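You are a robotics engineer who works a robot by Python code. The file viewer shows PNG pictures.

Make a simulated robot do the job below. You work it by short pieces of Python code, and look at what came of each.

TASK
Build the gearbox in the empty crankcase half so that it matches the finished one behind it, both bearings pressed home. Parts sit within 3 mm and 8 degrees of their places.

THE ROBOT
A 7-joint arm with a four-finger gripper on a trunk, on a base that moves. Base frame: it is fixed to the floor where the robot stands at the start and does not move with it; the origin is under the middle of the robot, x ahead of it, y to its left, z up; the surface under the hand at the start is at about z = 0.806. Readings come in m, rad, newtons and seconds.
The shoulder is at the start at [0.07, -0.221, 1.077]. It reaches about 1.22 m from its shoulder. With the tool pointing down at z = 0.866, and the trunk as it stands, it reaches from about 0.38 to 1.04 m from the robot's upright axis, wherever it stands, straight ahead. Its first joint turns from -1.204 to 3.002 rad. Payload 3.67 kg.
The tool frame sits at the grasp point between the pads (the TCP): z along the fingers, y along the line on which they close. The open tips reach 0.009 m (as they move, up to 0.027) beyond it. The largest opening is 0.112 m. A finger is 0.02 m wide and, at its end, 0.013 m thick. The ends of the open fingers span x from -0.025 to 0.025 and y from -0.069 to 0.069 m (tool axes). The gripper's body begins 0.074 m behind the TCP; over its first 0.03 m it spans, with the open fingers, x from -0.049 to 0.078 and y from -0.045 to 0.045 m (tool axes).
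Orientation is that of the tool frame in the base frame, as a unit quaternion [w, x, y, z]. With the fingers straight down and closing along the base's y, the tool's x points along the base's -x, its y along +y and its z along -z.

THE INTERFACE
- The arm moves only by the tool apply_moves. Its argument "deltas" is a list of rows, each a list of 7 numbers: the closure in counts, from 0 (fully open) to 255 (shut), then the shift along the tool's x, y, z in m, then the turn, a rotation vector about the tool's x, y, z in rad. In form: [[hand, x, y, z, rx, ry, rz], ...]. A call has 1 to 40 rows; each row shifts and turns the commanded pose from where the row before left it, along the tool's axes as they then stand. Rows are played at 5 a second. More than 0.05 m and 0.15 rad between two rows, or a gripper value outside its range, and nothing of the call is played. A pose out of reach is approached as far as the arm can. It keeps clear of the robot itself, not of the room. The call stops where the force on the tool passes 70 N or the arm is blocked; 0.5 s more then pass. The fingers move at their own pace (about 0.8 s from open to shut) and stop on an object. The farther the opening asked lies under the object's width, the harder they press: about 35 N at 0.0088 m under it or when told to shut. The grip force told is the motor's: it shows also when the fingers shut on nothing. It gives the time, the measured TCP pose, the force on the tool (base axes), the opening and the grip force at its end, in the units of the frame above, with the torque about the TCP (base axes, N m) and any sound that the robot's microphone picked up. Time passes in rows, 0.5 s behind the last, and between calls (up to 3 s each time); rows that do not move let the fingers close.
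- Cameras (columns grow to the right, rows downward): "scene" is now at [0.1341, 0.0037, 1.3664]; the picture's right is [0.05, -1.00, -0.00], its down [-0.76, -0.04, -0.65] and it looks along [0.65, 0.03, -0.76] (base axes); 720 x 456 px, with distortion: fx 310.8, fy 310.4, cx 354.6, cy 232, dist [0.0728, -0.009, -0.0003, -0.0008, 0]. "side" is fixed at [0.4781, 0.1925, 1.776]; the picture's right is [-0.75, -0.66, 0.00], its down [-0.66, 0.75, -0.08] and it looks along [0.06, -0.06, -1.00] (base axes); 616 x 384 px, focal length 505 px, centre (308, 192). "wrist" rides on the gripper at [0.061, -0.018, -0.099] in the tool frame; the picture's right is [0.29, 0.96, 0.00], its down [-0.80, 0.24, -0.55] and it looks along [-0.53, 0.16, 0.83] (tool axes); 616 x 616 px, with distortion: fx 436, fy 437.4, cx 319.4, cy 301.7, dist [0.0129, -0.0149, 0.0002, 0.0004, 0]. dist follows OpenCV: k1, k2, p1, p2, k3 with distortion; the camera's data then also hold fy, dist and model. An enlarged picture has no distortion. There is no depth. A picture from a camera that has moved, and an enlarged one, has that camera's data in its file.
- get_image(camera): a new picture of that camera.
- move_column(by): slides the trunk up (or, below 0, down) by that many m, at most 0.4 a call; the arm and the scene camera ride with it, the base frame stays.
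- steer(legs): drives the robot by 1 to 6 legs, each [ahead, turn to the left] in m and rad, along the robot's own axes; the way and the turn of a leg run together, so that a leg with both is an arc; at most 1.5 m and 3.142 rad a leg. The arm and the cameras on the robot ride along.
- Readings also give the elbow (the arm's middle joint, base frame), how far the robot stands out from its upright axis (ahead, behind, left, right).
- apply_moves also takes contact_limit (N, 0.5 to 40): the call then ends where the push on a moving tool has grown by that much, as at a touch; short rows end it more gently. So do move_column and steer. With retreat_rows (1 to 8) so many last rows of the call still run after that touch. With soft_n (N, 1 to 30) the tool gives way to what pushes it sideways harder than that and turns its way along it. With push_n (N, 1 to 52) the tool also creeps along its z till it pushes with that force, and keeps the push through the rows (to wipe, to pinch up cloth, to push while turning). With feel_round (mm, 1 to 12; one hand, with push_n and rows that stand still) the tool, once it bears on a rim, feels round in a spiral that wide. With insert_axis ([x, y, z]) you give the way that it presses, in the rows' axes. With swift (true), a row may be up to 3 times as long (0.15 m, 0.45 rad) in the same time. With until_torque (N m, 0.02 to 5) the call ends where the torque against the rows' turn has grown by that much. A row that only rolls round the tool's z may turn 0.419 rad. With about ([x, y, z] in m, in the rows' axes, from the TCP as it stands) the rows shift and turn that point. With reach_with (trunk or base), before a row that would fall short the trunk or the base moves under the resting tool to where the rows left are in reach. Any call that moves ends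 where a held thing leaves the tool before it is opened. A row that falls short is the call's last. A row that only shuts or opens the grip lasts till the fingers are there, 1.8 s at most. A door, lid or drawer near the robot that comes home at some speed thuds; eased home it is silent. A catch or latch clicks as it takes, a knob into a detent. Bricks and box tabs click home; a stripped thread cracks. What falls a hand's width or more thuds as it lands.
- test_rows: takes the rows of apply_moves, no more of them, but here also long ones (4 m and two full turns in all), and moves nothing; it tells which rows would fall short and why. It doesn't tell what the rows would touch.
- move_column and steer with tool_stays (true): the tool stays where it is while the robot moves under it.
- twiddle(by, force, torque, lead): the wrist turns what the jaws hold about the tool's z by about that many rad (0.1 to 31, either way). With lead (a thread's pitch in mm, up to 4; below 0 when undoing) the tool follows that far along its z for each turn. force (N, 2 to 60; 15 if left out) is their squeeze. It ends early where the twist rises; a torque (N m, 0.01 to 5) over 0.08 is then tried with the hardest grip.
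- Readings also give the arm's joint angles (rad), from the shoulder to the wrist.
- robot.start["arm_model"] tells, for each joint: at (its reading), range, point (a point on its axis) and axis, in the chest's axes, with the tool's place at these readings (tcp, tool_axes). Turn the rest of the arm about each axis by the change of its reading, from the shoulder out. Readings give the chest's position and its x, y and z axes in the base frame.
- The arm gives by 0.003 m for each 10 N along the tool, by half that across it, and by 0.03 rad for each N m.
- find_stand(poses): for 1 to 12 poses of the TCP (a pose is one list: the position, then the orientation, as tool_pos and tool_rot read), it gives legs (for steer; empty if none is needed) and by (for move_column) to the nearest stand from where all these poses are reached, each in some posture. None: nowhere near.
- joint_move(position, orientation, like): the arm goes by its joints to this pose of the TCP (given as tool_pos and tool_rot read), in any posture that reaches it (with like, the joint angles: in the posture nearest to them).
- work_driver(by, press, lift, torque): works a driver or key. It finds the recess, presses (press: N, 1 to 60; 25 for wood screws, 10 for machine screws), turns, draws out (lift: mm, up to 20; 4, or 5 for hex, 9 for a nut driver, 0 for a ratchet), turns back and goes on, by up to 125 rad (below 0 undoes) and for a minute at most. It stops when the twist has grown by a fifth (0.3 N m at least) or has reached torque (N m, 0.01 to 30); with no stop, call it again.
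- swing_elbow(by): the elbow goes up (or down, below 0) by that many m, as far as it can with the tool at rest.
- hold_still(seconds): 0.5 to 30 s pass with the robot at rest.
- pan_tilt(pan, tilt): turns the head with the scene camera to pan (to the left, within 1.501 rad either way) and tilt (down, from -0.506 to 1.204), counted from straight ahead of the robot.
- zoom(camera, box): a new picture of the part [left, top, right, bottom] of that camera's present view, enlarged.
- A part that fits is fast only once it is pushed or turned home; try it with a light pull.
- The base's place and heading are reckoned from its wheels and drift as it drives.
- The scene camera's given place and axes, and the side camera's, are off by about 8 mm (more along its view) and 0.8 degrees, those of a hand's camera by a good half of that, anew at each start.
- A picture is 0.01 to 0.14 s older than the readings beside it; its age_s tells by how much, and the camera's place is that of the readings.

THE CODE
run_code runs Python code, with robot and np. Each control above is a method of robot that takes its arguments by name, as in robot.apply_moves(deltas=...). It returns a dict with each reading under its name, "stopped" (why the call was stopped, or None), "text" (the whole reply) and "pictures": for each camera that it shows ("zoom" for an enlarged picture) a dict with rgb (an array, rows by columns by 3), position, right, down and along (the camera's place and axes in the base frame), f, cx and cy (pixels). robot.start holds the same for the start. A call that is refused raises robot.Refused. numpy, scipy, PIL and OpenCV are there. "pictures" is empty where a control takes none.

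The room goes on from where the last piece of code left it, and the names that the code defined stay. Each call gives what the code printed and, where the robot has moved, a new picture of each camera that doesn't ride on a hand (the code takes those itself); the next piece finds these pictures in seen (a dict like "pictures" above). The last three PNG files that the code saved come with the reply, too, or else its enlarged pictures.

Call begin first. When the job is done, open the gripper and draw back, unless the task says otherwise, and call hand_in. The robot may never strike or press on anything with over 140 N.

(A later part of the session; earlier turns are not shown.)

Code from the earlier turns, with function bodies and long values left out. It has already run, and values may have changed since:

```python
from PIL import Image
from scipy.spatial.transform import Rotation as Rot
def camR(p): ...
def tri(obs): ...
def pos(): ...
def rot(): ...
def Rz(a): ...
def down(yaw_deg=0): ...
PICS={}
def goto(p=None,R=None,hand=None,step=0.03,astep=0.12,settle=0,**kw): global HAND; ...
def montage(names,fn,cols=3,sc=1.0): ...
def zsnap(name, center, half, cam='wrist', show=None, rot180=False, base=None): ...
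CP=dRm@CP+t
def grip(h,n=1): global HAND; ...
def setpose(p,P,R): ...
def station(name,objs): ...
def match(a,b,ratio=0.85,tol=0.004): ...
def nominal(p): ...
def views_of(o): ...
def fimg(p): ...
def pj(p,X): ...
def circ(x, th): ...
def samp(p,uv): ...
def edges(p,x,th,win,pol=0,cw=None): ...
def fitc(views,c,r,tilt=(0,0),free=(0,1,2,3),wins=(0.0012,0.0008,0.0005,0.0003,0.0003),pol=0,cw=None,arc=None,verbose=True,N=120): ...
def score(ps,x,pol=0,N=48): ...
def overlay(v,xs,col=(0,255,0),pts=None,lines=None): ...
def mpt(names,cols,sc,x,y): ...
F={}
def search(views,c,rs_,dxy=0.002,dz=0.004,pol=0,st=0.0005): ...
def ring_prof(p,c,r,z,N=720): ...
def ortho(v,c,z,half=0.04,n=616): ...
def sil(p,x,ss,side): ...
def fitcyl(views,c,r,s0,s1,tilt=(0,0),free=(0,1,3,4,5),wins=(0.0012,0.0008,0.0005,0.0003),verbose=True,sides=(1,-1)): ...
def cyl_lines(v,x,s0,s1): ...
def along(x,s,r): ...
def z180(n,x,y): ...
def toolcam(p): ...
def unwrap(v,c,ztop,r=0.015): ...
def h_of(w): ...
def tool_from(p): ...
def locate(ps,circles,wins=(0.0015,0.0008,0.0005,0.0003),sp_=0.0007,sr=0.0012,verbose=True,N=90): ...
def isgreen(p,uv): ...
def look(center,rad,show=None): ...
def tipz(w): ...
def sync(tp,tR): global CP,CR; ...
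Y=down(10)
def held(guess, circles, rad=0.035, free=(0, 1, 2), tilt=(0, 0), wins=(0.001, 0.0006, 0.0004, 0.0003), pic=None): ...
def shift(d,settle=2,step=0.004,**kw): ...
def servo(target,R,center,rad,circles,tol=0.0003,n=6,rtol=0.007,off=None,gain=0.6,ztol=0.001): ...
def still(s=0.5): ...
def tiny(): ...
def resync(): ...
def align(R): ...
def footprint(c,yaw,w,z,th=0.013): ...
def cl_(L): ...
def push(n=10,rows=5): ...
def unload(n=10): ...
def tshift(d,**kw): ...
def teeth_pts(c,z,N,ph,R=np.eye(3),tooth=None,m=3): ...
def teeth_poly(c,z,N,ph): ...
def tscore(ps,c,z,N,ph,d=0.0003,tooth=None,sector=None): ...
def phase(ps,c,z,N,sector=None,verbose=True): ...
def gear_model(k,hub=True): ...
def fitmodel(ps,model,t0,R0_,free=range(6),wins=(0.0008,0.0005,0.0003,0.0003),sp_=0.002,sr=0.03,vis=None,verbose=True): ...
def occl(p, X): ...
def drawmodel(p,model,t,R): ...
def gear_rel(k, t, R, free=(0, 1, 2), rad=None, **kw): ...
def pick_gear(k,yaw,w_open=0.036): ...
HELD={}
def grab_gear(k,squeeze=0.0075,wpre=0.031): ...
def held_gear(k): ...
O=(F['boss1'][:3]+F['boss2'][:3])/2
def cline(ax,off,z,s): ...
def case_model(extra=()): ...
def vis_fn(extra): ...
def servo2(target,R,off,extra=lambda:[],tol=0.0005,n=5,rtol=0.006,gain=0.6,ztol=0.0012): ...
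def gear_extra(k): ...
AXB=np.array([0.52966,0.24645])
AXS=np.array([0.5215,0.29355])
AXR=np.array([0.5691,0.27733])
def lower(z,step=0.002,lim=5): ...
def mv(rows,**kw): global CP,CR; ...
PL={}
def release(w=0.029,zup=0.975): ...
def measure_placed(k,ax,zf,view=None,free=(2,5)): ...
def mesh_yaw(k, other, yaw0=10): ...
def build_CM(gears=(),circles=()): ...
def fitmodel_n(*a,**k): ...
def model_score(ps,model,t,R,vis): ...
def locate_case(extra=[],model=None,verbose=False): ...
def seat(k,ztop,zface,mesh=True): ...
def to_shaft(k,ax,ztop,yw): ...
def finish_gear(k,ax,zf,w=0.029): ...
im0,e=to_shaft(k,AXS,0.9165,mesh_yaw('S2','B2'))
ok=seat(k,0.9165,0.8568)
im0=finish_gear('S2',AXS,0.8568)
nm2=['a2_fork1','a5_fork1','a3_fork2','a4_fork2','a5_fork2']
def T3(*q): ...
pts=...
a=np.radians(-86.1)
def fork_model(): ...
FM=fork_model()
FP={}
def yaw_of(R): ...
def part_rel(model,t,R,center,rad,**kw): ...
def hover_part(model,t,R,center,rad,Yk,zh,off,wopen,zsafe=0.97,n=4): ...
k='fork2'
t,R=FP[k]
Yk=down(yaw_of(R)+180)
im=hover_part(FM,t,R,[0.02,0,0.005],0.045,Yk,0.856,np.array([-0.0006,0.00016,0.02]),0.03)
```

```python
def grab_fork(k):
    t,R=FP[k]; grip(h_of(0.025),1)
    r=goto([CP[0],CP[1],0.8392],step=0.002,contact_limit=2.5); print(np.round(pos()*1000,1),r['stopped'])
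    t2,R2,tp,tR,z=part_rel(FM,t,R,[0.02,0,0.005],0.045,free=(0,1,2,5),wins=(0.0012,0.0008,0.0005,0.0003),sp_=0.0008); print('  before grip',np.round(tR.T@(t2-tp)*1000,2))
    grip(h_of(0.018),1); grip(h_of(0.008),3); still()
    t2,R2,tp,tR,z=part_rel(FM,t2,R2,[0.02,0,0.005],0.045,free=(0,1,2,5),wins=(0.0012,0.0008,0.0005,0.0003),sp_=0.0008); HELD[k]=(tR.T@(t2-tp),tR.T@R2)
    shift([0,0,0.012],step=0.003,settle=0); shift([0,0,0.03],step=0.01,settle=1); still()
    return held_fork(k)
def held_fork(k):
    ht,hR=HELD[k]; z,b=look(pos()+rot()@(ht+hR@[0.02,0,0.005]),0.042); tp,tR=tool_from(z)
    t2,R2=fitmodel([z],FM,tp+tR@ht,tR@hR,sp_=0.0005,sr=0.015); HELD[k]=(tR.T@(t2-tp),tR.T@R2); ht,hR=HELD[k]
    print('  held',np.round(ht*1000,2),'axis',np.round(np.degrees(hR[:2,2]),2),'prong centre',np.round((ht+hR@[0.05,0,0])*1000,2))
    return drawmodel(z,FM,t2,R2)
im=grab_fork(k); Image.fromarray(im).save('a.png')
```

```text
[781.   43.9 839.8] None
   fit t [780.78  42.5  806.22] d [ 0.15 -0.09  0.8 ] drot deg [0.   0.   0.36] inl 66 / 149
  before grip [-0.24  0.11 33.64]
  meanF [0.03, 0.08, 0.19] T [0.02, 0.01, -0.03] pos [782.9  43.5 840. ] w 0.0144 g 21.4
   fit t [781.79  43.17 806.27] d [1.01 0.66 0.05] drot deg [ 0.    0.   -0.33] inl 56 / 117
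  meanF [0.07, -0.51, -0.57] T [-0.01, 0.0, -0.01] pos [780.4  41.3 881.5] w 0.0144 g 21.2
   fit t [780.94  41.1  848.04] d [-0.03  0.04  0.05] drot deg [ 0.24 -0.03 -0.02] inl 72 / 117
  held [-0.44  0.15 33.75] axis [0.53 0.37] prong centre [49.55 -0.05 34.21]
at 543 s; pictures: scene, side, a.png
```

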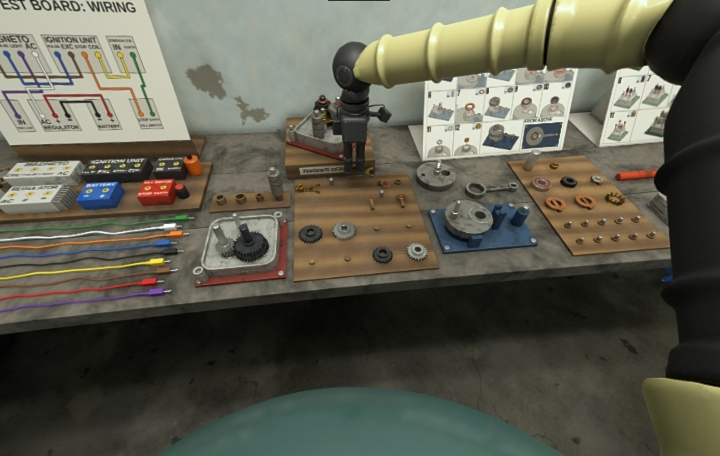

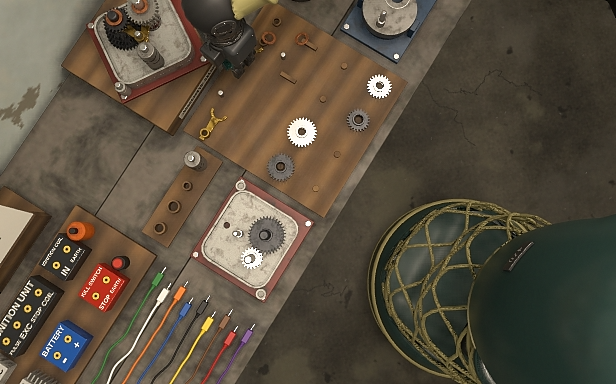

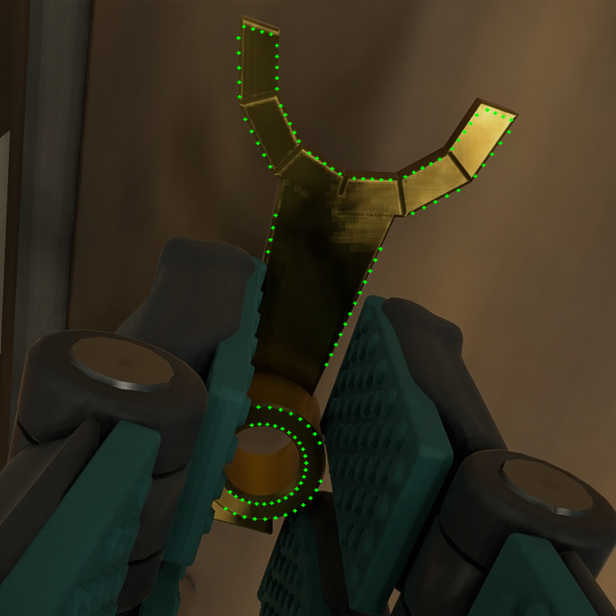

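```python
def fork_yaw(k,ax):
    d=ax-AXR; ht,hR=HELD[k]; R=down(0)@hR
    return (np.degrees(np.arctan2(d[1],d[0]))-yaw_of(R)+180)%360-180
CM=build_CM([('B2',AXB,0.8568),('S2',AXS,0.8568)],[F['bS'],F['hS']])
yw=fork_yaw(k,AXS); print(yw); Yk=down(yw)
resync(); goto([CP[0],CP[1],0.985]); goto([0.68,0.12,0.985],down(40)); goto([*AXR,0.985],Yk,step=0.02); goto([*AXR,0.957],step=0.008,settle=2)
off=HELD[k][0]
b,e=servo2([*AXR,0.957],Yk,off,tol=0.001,n=3)
lower(0.937,0.003,3); shift([0,0,0],settle=1)
b,e=servo2([*AXR,0.936],Yk,off,tol=0.0004,n=5,rtol=0.005)
im=drawmodel(b,CM,O,np.eye(3)); im2=held_fork(k); montage([im,im2],'a.png',2,0.9)
```

```text
-19.042342733040527
   loc [5.23, [0.2, 0.3, 0.3], 5.28, [0.4, 0.4, 0.3], 5.23, [0.2, 0.3, 0.3], 5.31, [0.3, 0.3, 0.3], 5.24, [0.2, 0.3, 0.3]]
  servo err mm [ 0.6  -0.84  0.62] mrad [-5.5  5.  -4.7] | vs reading [-0.1  0.3 -0.6]
  servo err mm [ 0.16 -0.45 -0.05] mrad [0.9 0.6 1.9] | vs reading [-0.5 -0.3 -0.7]
  lower-> [571.3 276.9 938. ] F [-0.3, -0.7, -0.8] T [-0.01, -0.03, 0.04] 
   loc [4.9, [0.4, -0.3, -0.3], 4.97, [0.5, -0.2, -0.2], 4.22, [-0.6, -0.4, -0.3], 4.89, [0.3, -0.2, -0.3], 4.91, [0.4, -0.3, -0.2]]
  servo err mm [-1.37  0.31 -1.83] mrad [0.8 0.5 0.9] | vs reading [-1.2  0.1 -0.3]
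  servo err mm [-0.47 -0.47  0.5 ] mrad [ 1.  -0.6  1.7] | vs reading [-0.6  0.2 -1. ]
  servo err mm [ 0.44 -0.48  0.78] mrad [1.1 0.  0.5] | vs reading [-0.5 -0.2 -0.7]
  servo err mm [ 0.43 -0.5   0.78] mrad [ 1.1 -0.2  0.6] | vs reading [-0.5 -0.2 -0.7]
  servo err mm [0.97 0.68 0.38] mrad [0.3 0.  1.5] | vs reading [-0.7  0.7 -0.4]
   fit t [568.47 276.16 902.25] d [ 0.07  0.03 -0.05] drot deg [-0.01 -0.39  0.03] inl 56 / 110
  held [-0.5  0.2 33.8] axis [0.9  0.25] prong centre [49.49 -0.02 34.58]
at 556 s; pictures: scene, side, a.png
```

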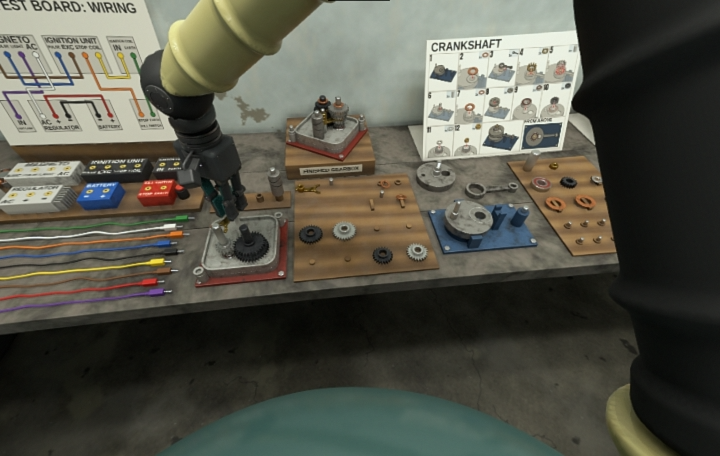

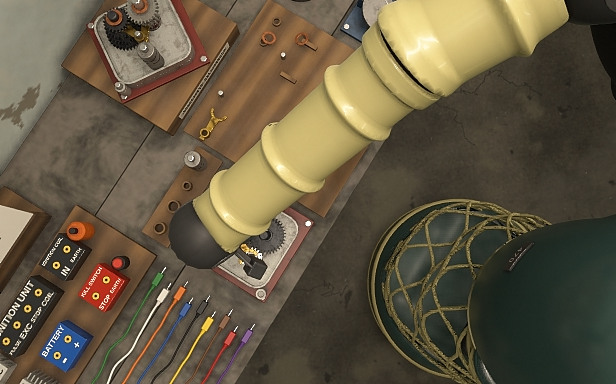

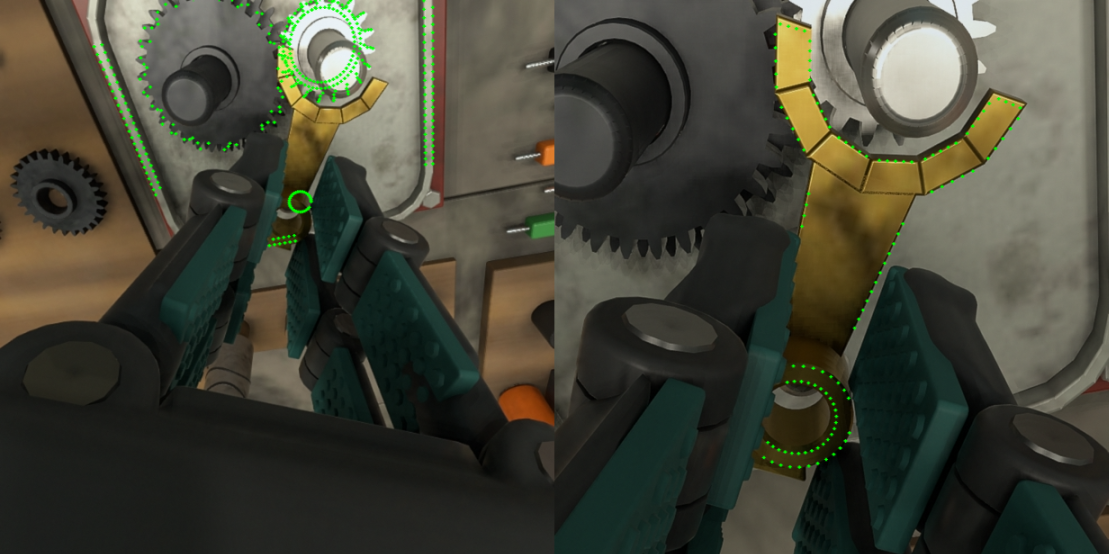

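```python
shift([0.0006,0.0004,0],settle=1)
s=lower(0.920,0.001,4)
if not s: s=lower(0.9005,0.002,4)
still()
tp,tR,b=locate_case(verbose=True); sync(tp,tR); im2=held_fork(k); ht,hR=HELD[k]
print('eye',(tp+tR@ht-np.r_[AXR,0])*1000,'prong',(tp+tR@(ht+hR@[0.05,0,0])-np.r_[AXS,0])*1000)
z,_=look(np.r_[AXS,0.865],0.025); setpose(z,b['position'],camR(b)); montage([overlay(z,[np.r_[AXS,0.8633,0.012]]),im2],'a.png',2,0.9)
```

```text
lower-> [569.6 277.2 919.5] F [-0.1, -0.5, 0.0] T [0.01, -0.03, 0.03] 
  lower-> [567.8 277.2 901.4] F [-0.1, -0.1, -0.3] T [0.0, 0.01, -0.01] 
  meanF [-0.22, 0.27, -0.32] T [0.01, -0.01, 0.01] pos [567.8 277.3 901.3] w 0.0144 g 21.3
   loc [5.15, [0.5, 0.7, 0.4], 5.14, [0.5, 0.7, 0.3], 4.46, [-0.2, 0.5, 0.2], 5.14, [0.5, 0.6, 0.4], 5.01, [0.6, 0.6, 0.2]]
   fit t [569.04 276.79 866.26] d [-0.04 -0.07  0.07] drot deg [-0.04  0.1  -0.25] inl 37 / 85
  held [-0.49  0.12 33.73] axis [0.81 0.33] prong centre [49.51  0.12 34.44]
eye [ -0.5939  -1.1995 865.9055] prong [ -0.237   -1.0627 865.1639]
at 563 s; pictures: scene, side, a.png
```

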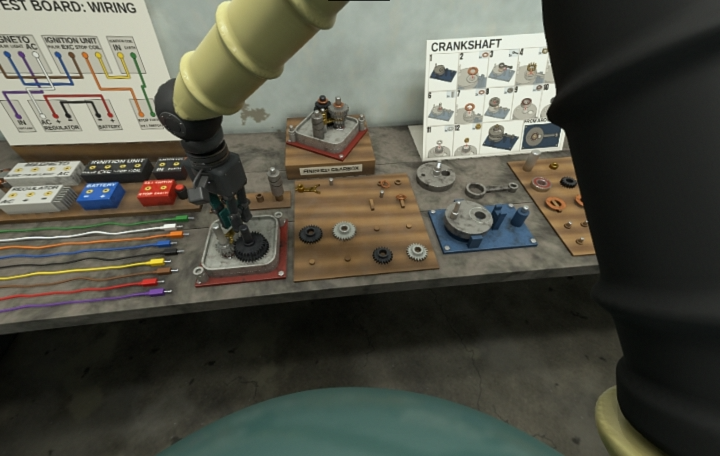

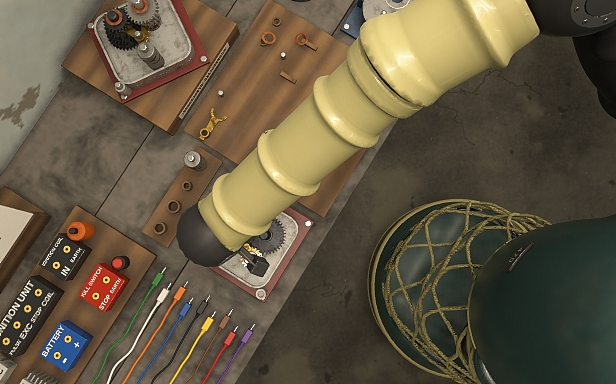

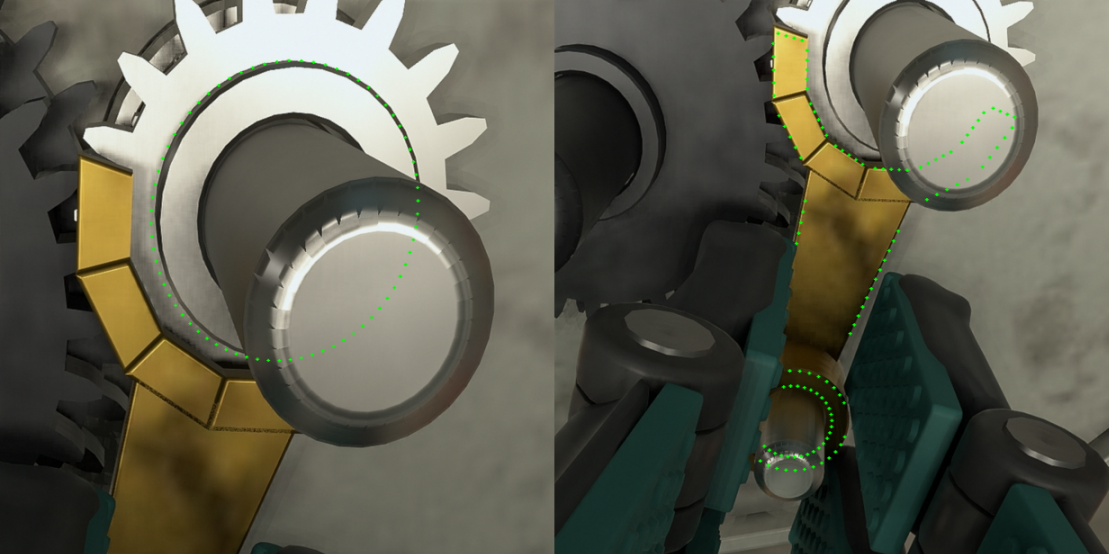

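```python
shift([0.0002,0.0008,0],settle=2)
tp,tR,b=locate_case(); sync(tp,tR)
print('eye',(tp+tR@ht-np.r_[AXR,0])*1000,'prong',(tp+tR@(ht+hR@[0.05,0,0])-np.r_[AXS,0])*1000)
s=lower(0.886,0.0007,3); still()
tp,tR,b=locate_case(); sync(tp,tR); im2=held_fork(k); ht,hR=HELD[k]
print('eye',(tp+tR@ht-np.r_[AXR,0])*1000,'prong',(tp+tR@(ht+hR@[0.05,0,0])-np.r_[AXS,0])*1000)
Image.fromarray(im2).resize((450,450)).save('a.png')
zsnap('tmp2',[0.54,0.285,0.86],30,cam='scene',show='b.png');
```

```text
eye [ -0.3221  -0.2352 866.6045] prong [  0.0451  -0.0683 865.8749]
EXTRA: ['stopped in row 16: t..contact']
  lower-> [569.2 279.1 890.8] F [0.0, -0.6, 1.1] T [-0.01, -0.01, -0.01] STOP
  meanF [0.1, -0.24, 0.46] T [0.01, 0.04, -0.03] pos [568.2 278.  891.7] w 0.0144 g 21.8
   fit t [569.18 278.12 857.58] d [ 0.1  -0.01 -0.02] drot deg [-0.11 -0.07  0.11] inl 38 / 78
  held [-0.59  0.14 33.75] axis [0.91 0.41] prong centre [49.4   0.04 34.54]
eye [ -0.3086   0.9335 856.8601] prong [  0.0295   1.0138 856.0798]
at 568 s; pictures: scene, side, a.png, b.png
```

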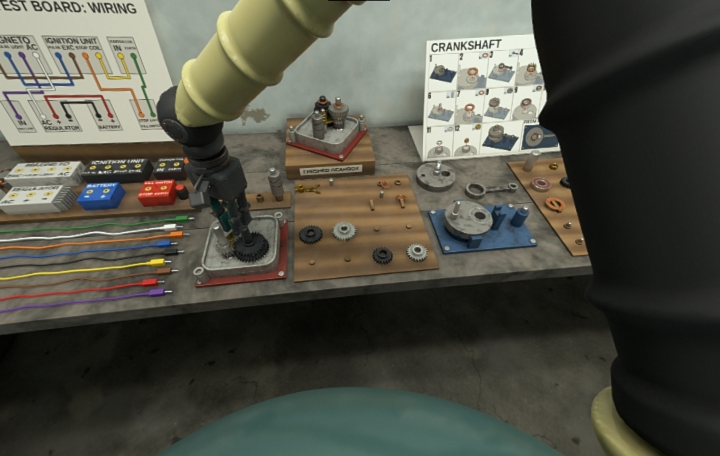

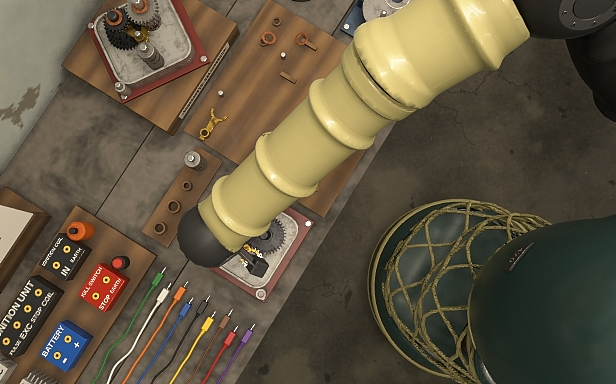

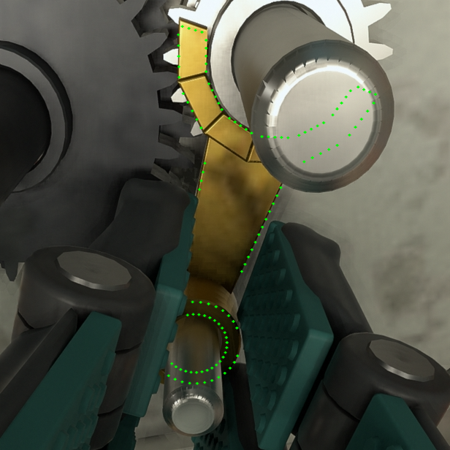

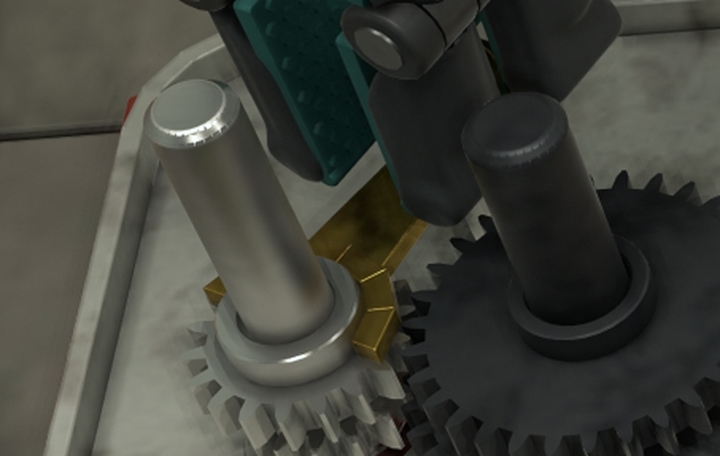

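```python
release(0.022,0.98)
grip(0,1); goto([0.56,0.28,0.975],Y,settle=2); tp,tR,b=locate_case(); sync(tp,tR)
z,_=look([0.545,0.28,0.86],0.05); setpose(z,b['position'],camR(b))
d=AXS-AXR; t,R=fitmodel([z],FM,np.r_[AXR,0.8565],Rz(np.arctan2(d[1],d[0])),free=(0,1,2,5),sp_=0.001); im0=drawmodel(z,FM,t,R); PL['fork2']=(t,R)
k='B3'; goto([0.59,0.18,0.975],Y); im1=pick_gear(k,10); im2=grab_gear(k)
montage([im0,im2],'a.png',2,0.8)
```

```text
fit t [568.46 277.58 856.94] d [-0.64  0.25  0.44] drot deg [ 0.   0.  -0.6] inl 43 / 125
  err [ 0.48  0.89 -0.15] [-1.9 -1.5 -5.3]
  err [0.15 0.07 0.26] [-2.2 -0.8 -4.8]
EXTRA: ['stopped in row 9: th..contact']
  touch [599.2 133.7 842.3]
  before grip [ 0.27  0.77 27.45]
  meanF [-0.13, -0.01, 0.31] T [-0.05, 0.06, -0.01] pos [596.9 133.5 841.1] w 0.0216 g 27.8
  gripped [-0.59  0.15 27.39]
  meanF [-0.04, 0.03, -1.2] T [0.0, -0.03, -0.04] pos [598.9 134.3 883.1] w 0.0216 g 28.0
   fit t [598.99 134.17 855.91] d [ 0.02  0.02 -0.02] drot deg [-0.21  0.6   0.07] inl 54 / 101
  held [-0.61  0.17 27.41] axis [-0.5   0.22]
at 590 s; pictures: scene, side, a.png
```

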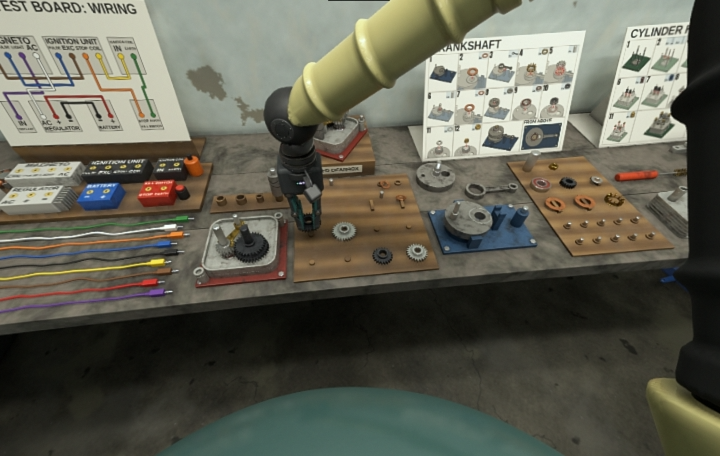

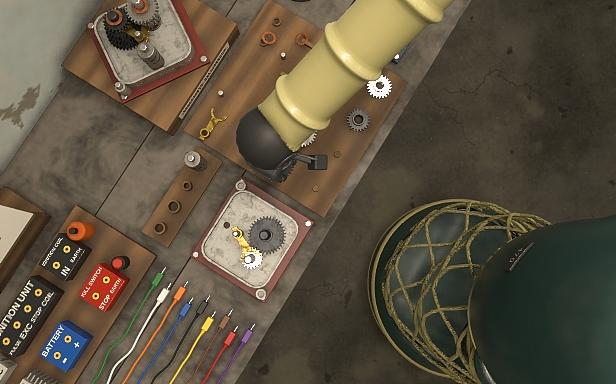

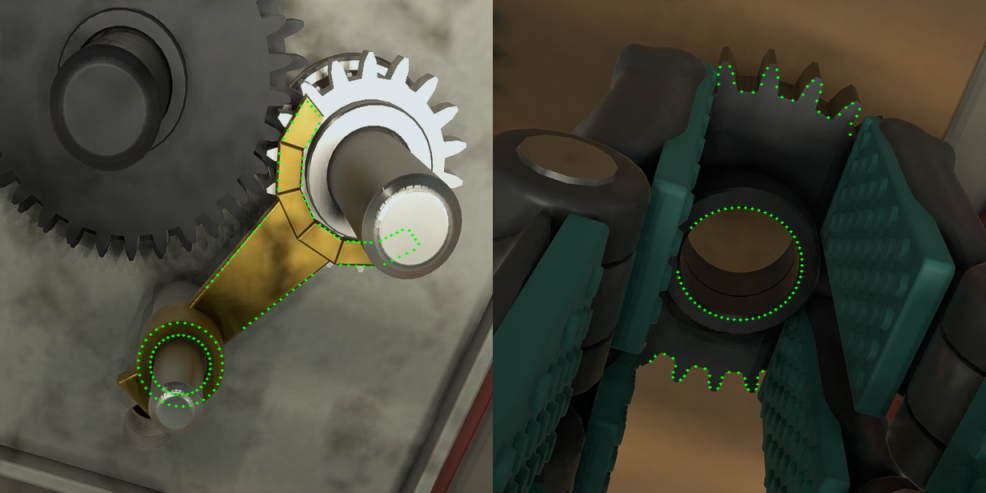

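```python
im0,e=to_shaft(k,AXB,0.9065,10)
assert np.linalg.norm(e[:2])<0.0012
ok=seat(k,0.9065,0.8718); print(ok)
zsnap('tmp2',[*AXB,0.868],35,cam='scene',show='b.png');
```

```text
loc [6.57, [-0.1, 0.2, 0.3], 6.56, [-0.1, 0.2, 0.3], 6.56, [-0.1, 0.2, 0.3], 6.56, [-0.1, 0.2, 0.3], 6.56, [-0.1, 0.2, 0.3]]
  servo err mm [-0.35  0.03 -0.79] mrad [5.3 2.2 4.7] | vs reading [ 0.2 -0.9 -0.7]
  lower-> [530.  245.7 930.4] F [-0.1, 0.4, -1.3] T [0.05, 0.04, 0.02] 
  lower-> [530.1 245.8 908.4] F [-1.1, 0.1, -1.0] T [-0.02, 0.02, 0.0] 
EXTRA: ['stopped in row 16: t..contact']
  lower-> [529.9 247.2 899.7] F [-1.0, 0.5, 0.4] T [0.05, 0.07, 0.0] STOP
  meanF [-0.43, 1.16, 0.62] T [0.12, 0.01, -0.01] pos [529.9 246.8 899.8] w 0.0216 g 27.0
  face z by reading 872.4, wanted 871.8
True
at 606 s; pictures: scene, side, b.png
```

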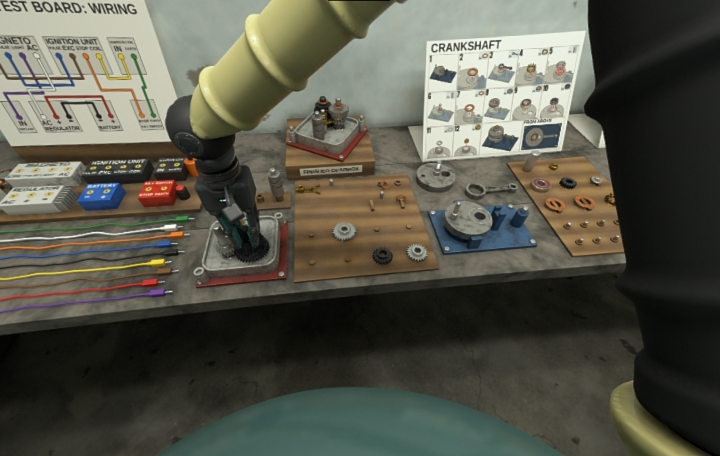

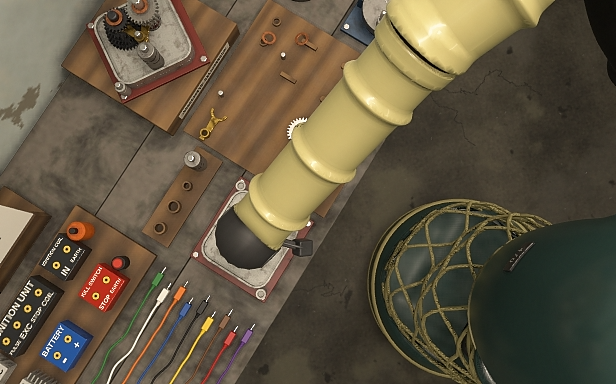

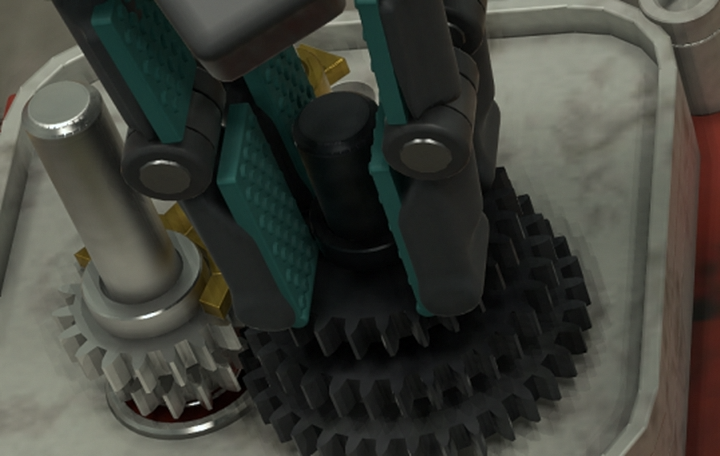

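```python
im0=finish_gear('B3',AXB,0.8718)
k='S3'; goto([0.55,0.10,0.975],Y); im1=pick_gear(k,10); im2=grab_gear(k); yw=mesh_yaw('S3','B3'); print(yw)
montage([im0,im2],'a.png',2,0.7)
CM=build_CM([('B3',AXB,0.8718),('S2',AXS,0.8568)],[F['hS']])
im0,e=to_shaft(k,AXS,0.9165,yw)
assert np.linalg.norm(e[:2])<0.0012
ok=seat(k,0.9165,0.8718); print(ok)
zsnap('tmp2',[*AXS,0.868],35,cam='scene',show='b.png');
```

```text
predicted phase 3.49
   fit t [529.86 245.94 871.8 ] d [ 0.2  -0.51  0.  ] drot deg [0.   0.   0.14] inl 81 / 198
  measured phase 3.62
  err [ 0.03  0.45 -0.34] [-3.   3.1  3.8]
EXTRA: ['stopped in row 10: t..contact']
  touch [ 561.  -110.5  841.4]
  before grip [ 0.18  0.46 27.36]
  meanF [-0.49, 0.55, 0.63] T [-0.01, 0.01, 0.02] pos [ 561.3 -110.4  841.4] w 0.0214 g 27.2
  gripped [-0.3   0.11 27.06]
  meanF [0.08, 0.18, -0.77] T [-0.01, 0.01, 0.0] pos [ 558.2 -111.7  883.4] w 0.0214 g 27.0
   fit t [ 559.41 -111.63  856.6 ] d [ 0.1   0.03 -0.18] drot deg [-0.19  0.71 -0.14] inl 75 / 114
  held [-0.41  0.13 27.24] axis [-0.82  0.3 ]
3.775699171940504
   loc [6.56, [0.4, 0.2, 0.3], 6.56, [0.4, 0.2, 0.3], 6.56, [0.4, 0.2, 0.3], 6.55, [0.4, 0.2, 0.3], 6.56, [0.4, 0.2, 0.3]]
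  servo err mm [-0.2  -1.04  0.72] mrad [ 1.  -2.5 -7.3] | vs reading [-0.9 -0.9 -0.6]
  servo err mm [ 0.69 -0.06  1.32] mrad [ 1.2 -1.8 -7.3] | vs reading [-1.   0.2  0.3]
  servo err mm [ 0.09 -0.1   0.2 ] mrad [ 1.2 -3.3 -7.7] | vs reading [ 1.4 -0.8 -0.1]
  lower-> [522.  293.2 941.3] F [0.7, -0.7, -1.2] T [-0.04, 0.03, 0.02] 
  lower-> [522.7 293.8 909.6] F [-0.4, 0.7, -2.1] T [-0.01, 0.03, 0.01] 
EXTRA: ['stopped in row 17: t..contact']
  lower-> [522.3 294.4 897.8] F [-1.5, 0.1, 0.3] T [-0.03, 0.02, 0.0] STOP
  meanF [-0.48, 0.04, 0.53] T [-0.01, 0.02, 0.0] pos [522.3 294.4 897.8] w 0.0214 g 27.7
  face z by reading 870.6, wanted 871.8
True
at 649 s; pictures: scene, side, a.png, b.png
```

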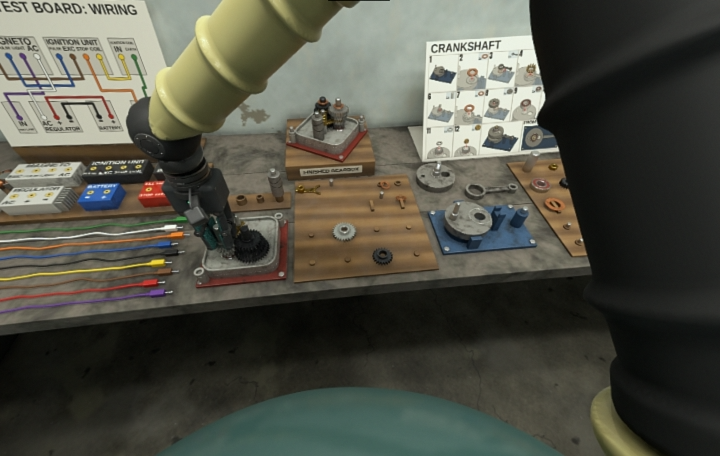

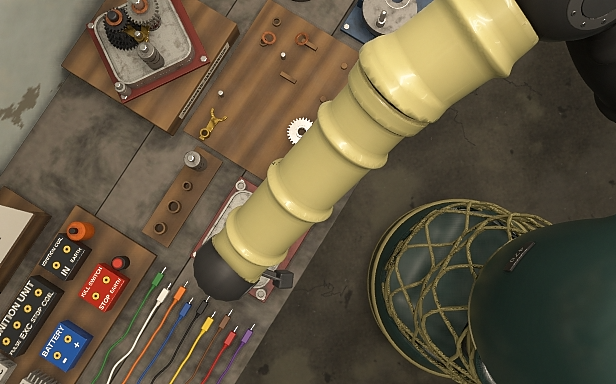

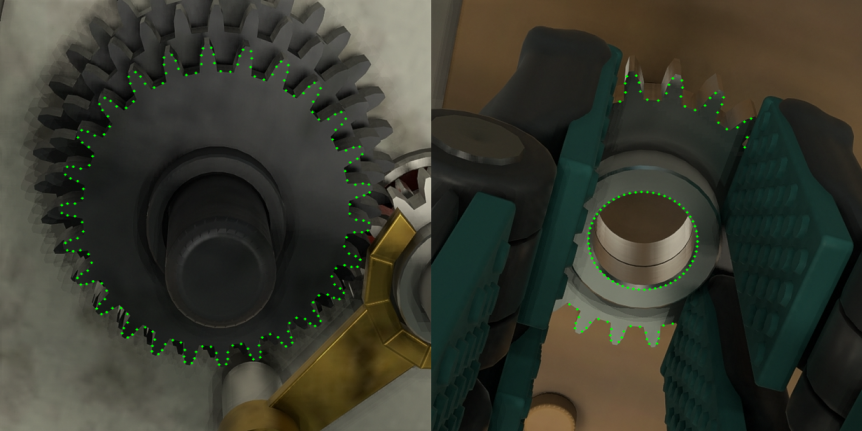

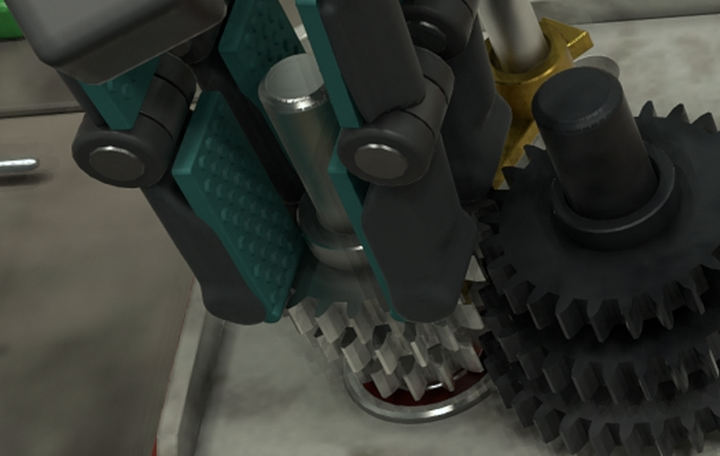

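```python
im0=finish_gear('S3',AXS,0.8718)
k='fork1'; t,R=FP[k]; R=Rz(np.radians(-80.7)); FP[k]=(t,R); Yk=down(yaw_of(R)+180)
goto([0.62,0.2,0.985],down(40)); goto([0.70,0.17,0.985],down(80))
im1=hover_part(FM,t,R,[0.02,0,0.005],0.045,Yk,0.856,np.array([-0.0006,0.00016,0.02]),0.03,zsafe=0.985)
montage([im0,im1],'a.png',2,0.7)
```

```text
predicted phase 9.08
   fit t [521.95 293.68 871.8 ] d [0.45 0.13 0.  ] drot deg [0.   0.   0.98] inl 56 / 161
  measured phase 10.06
  err [-1.14  0.48 -0.75] [-1.7  4.9  1.6]
  err [-0.51 -0.22 -0.35] [-1.5  3.7  2. ]
  err [0.16 0.07 0.11] [-1.6  4.8  1.7]
at 669 s; pictures: scene, side, a.png
```

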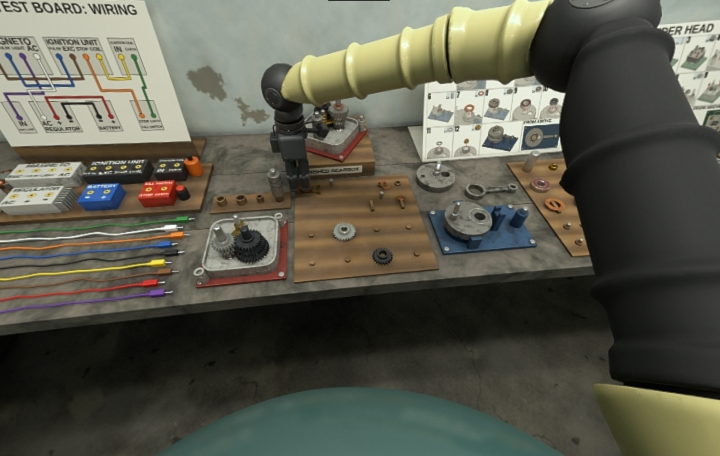

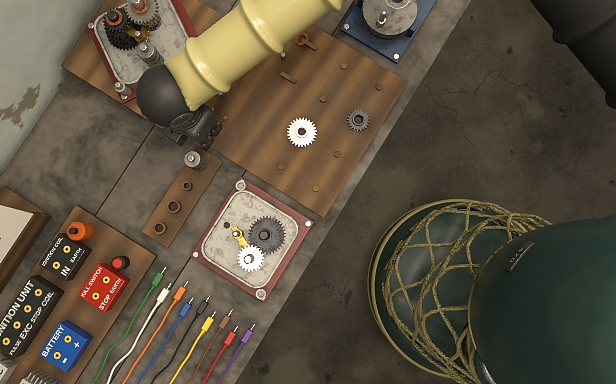

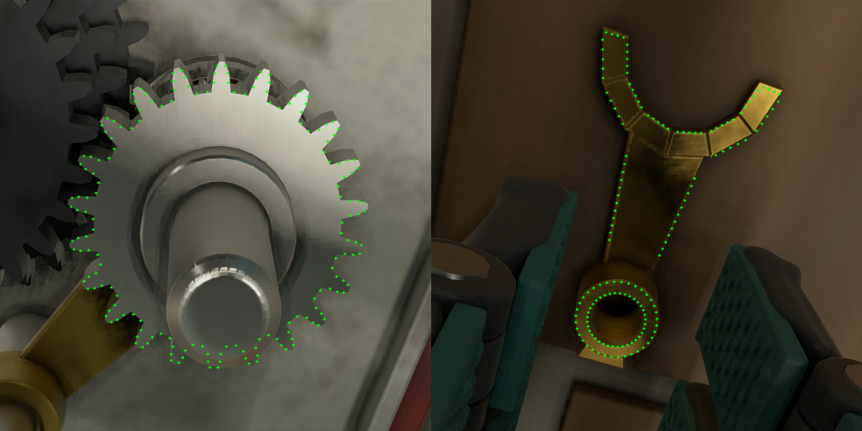

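```python
im=grab_fork(k)
CM=build_CM([('B3',AXB,0.8718),('S3',AXS,0.8718)],[])
yw=fork_yaw(k,AXB); print(yw); Yk=down(yw)
resync(); goto([CP[0],CP[1],0.985]); goto([0.66,0.2,0.985],down(60)); goto([*AXR,0.985],Yk,step=0.02); goto([*AXR,0.950],step=0.008,settle=2)
off=HELD[k][0]
b,e=servo2([*AXR,0.95],Yk,off,tol=0.001,n=3)
lower(0.937,0.003,3); shift([0,0,0],settle=1)
b,e=servo2([*AXR,0.936],Yk,off,tol=0.0006,n=4,rtol=0.005)
im=drawmodel(b,CM,O,np.eye(3)); im2=held_fork(k); montage([im,im2],'a.png',2,0.8)
```

```text
[750.5 181.5 840.9] None
   fit t [750.96 180.28 806.13] d [ 0.31 -0.67  0.43] drot deg [0.   0.   0.17] inl 78 / 153
  before grip [-0.6  -0.26 34.64]
  meanF [-0.41, 0.25, 0.48] T [0.01, -0.04, -0.01] pos [749.3 180.7 840.9] w 0.0146 g 21.1
   fit t [750.59 179.63 805.96] d [-0.37 -0.65 -0.17] drot deg [ 0.    0.   -0.35] inl 45 / 99
  meanF [-0.08, -0.15, -0.55] T [-0.03, 0.03, -0.01] pos [750.6 180.8 882.6] w 0.0146 g 21.6
   fit t [751.87 180.21 847.68] d [-0.02  0.07  0.06] drot deg [ 0.2  -0.05 -0.08] inl 47 / 94
  held [-0.52 -0.72 34.58] axis [ 0.07 -0.2 ] prong centre [49.48 -0.56 34.64]
38.23763908300538
   loc [5.93, [0.0, 0.8, 0.4], 5.93, [0.0, 0.8, 0.4], 5.97, [0.0, 0.9, 0.4], 5.93, [0.0, 0.8, 0.4], 5.69, [0.0, 0.7, 0.6]]
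  servo err mm [ 0.11  1.1  -0.18] mrad [ 2.2  2.2 -2.9] | vs reading [-0.4 -2.  -0. ]
  servo err mm [-0.44  0.11  0.25] mrad [ 2.6  0.6 -3.3] | vs reading [-1.2 -1.3 -0.4]
  lower-> [568.1 277.1 937.5] F [-0.5, -0.9, -0.9] T [-0.01, -0.02, -0.01] 
   loc [5.55, [0.0, -0.1, 0.7], 5.56, [0.0, -0.1, 0.7], 5.55, [0.0, -0.1, 0.7], 5.55, [0.0, -0.1, 0.7], 5.57, [0.0, -0.1, 0.7]]
  servo err mm [ 0.5   0.79 -0.69] mrad [ 2.7  0.7 -3.4] | vs reading [-0.4 -0.3 -0.9]
  servo err mm [ 0.24  0.4  -0.4 ] mrad [ 2.8  1.1 -3. ] | vs reading [-0.4 -0.1 -1. ]
   fit t [568.49 277.29 902.99] d [-0.51  0.61  0.48] drot deg [-0.39 -0.64  0.84] inl 53 / 114
  held [-0.51  0.08 34.09] axis [0.34 0.5 ] prong centre [49.49 -0.5  34.38]
at 686 s; pictures: scene, side, a.png
```

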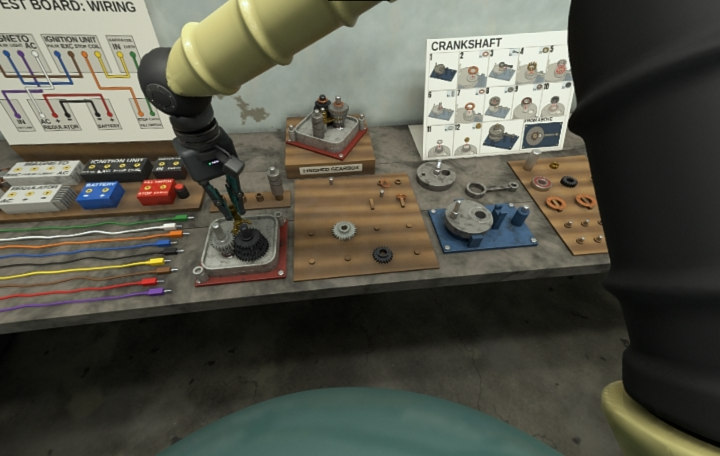

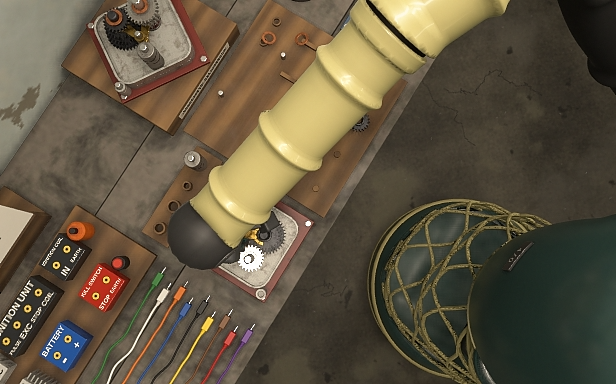

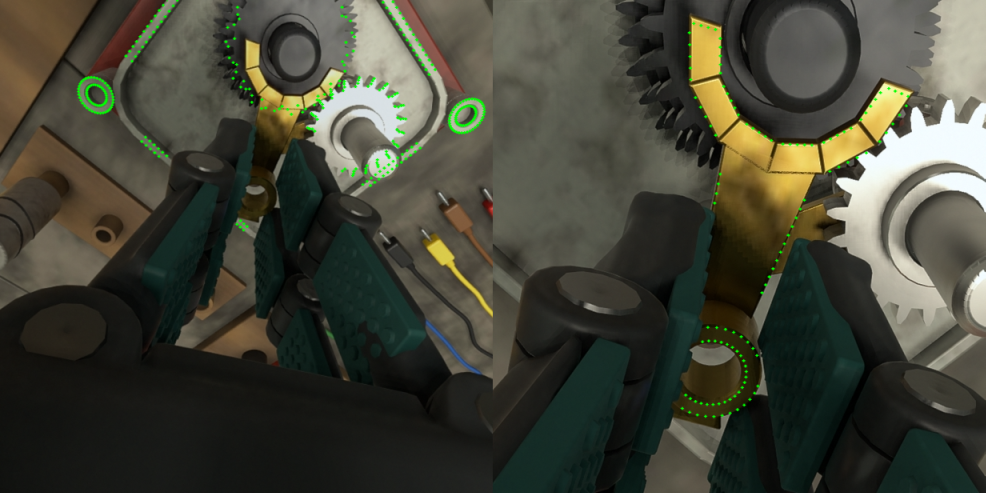

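```python
im2=held_fork(k); yw=fork_yaw(k,AXB); print(yw); Yk=down(yw); off=HELD[k][0]; ht,hR=HELD[k]
tp,tR,b=locate_case(); sync(tp,tR); t=np.r_[AXR,0.936]; t[:2]-=(Yk@off)[:2]; goto(t,Yk,settle=2)
b,e=servo2([*AXR,0.936],Yk,off,tol=0.0006,n=3,rtol=0.005)
shift([e[0]*0.5,e[1]*0.5,0],settle=0)
s=lower(0.9155,0.001,4); still()
def fork_err(ax):
    tp,tR,b=locate_case(); sync(tp,tR); e1=tp+tR@ht-np.r_[AXR,0]; e2=tp+tR@(ht+hR@[0.05,0,0])-np.r_[ax,0]; print('eye',e1*1000,'prong',e2*1000); return e1,e2,b
e1,e2,b=fork_err(AXB)
z,_=look(np.r_[AXB,0.88],0.028); setpose(z,b['position'],camR(b)); Image.fromarray(overlay(z,[np.r_[AXB,0.8783,0.012]])).save('a.png')
```

```text
fit t [568.53 277.21 903.32] d [ 0.04 -0.08  0.33] drot deg [ 0.02 -0.31  0.14] inl 59 / 114
  held [-0.48 -0.01 33.76] axis [0.6  0.68] prong centre [49.51 -0.71 34.27]
37.25611189075843
   loc [5.55, [-0.4, 0.3, 0.5], 5.61, [-0.4, 0.3, 0.5], 5.58, [-0.4, 0.3, 0.5], 5.61, [-0.4, 0.3, 0.5], 5.61, [-0.4, 0.3, 0.5]]
  servo err mm [ 0.4  -0.57  0.15] mrad [1.5 0.9 3. ] | vs reading [-0.3 -0.3 -0.3]
  servo err mm [-0.87 -0.52 -0.63] mrad [2.2 0.2 2.4] | vs reading [-0.8 -1.2  0.5]
  servo err mm [ 0.05 -0.32 -0.34] mrad [0.9 1.1 2.5] | vs reading [-0.3 -1.  -1.2]
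  lower-> [569.5 277.7 914.9] F [-0.4, 0.4, -0.5] T [0.0, 0.01, 0.01] 
  meanF [-0.34, 0.19, -0.38] T [0.02, 0.05, 0.03] pos [569.5 277.8 914.9] w 0.0146 g 20.8
eye [  0.61    -0.2486 881.9507] prong [  0.5971  -0.0809 881.4861]
at 694 s; pictures: scene, side, a.png
```

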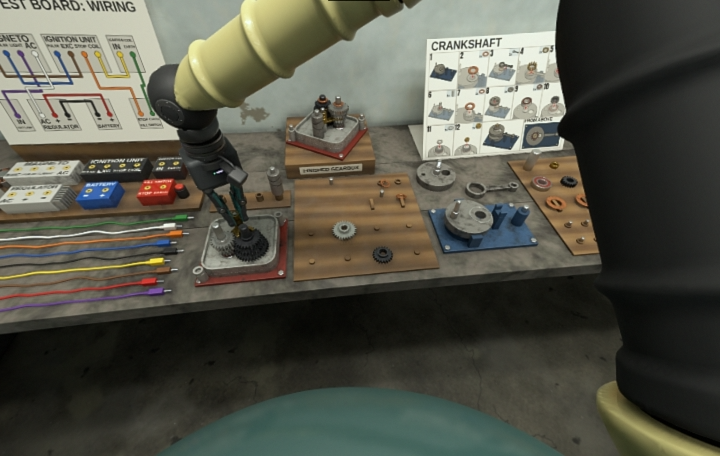

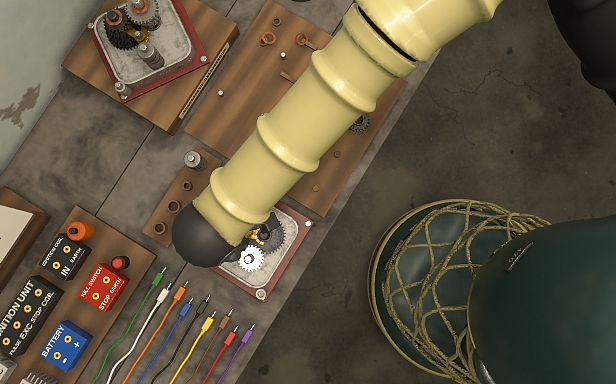

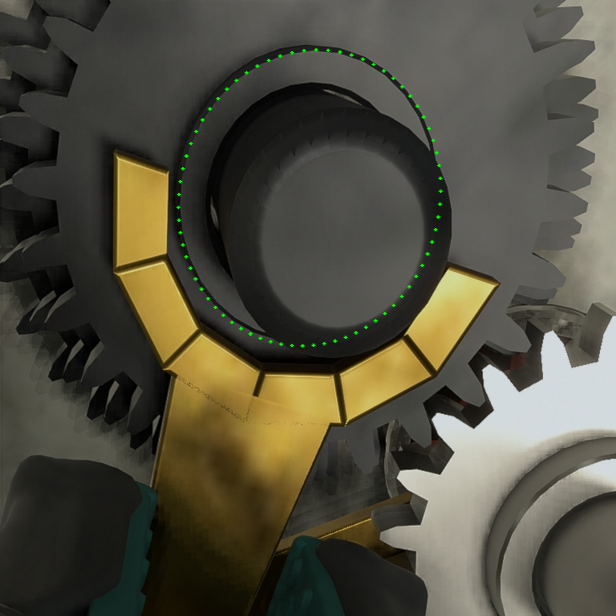

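```python
s=lower(0.901,0.0007,3); still()
e1,e2,b=fork_err(AXB)
zsnap('tmp2',[0.545,0.26,0.875],30,cam='scene',show='b.png');
```

```text
EXTRA: ['stopped in row 15: t..contact']
  lower-> [569.6 276.7 905.9] F [0.0, -0.9, 0.2] T [0.01, 0.02, -0.02] STOP
  meanF [0.17, -0.14, 0.4] T [0.01, -0.03, 0.02] pos [568.  278.2 906.5] w 0.0146 g 20.8
eye [ -0.2994  -0.4517 872.4605] prong [ -0.3124  -0.2828 871.9253]
at 698 s; pictures: scene, side, b.png
```

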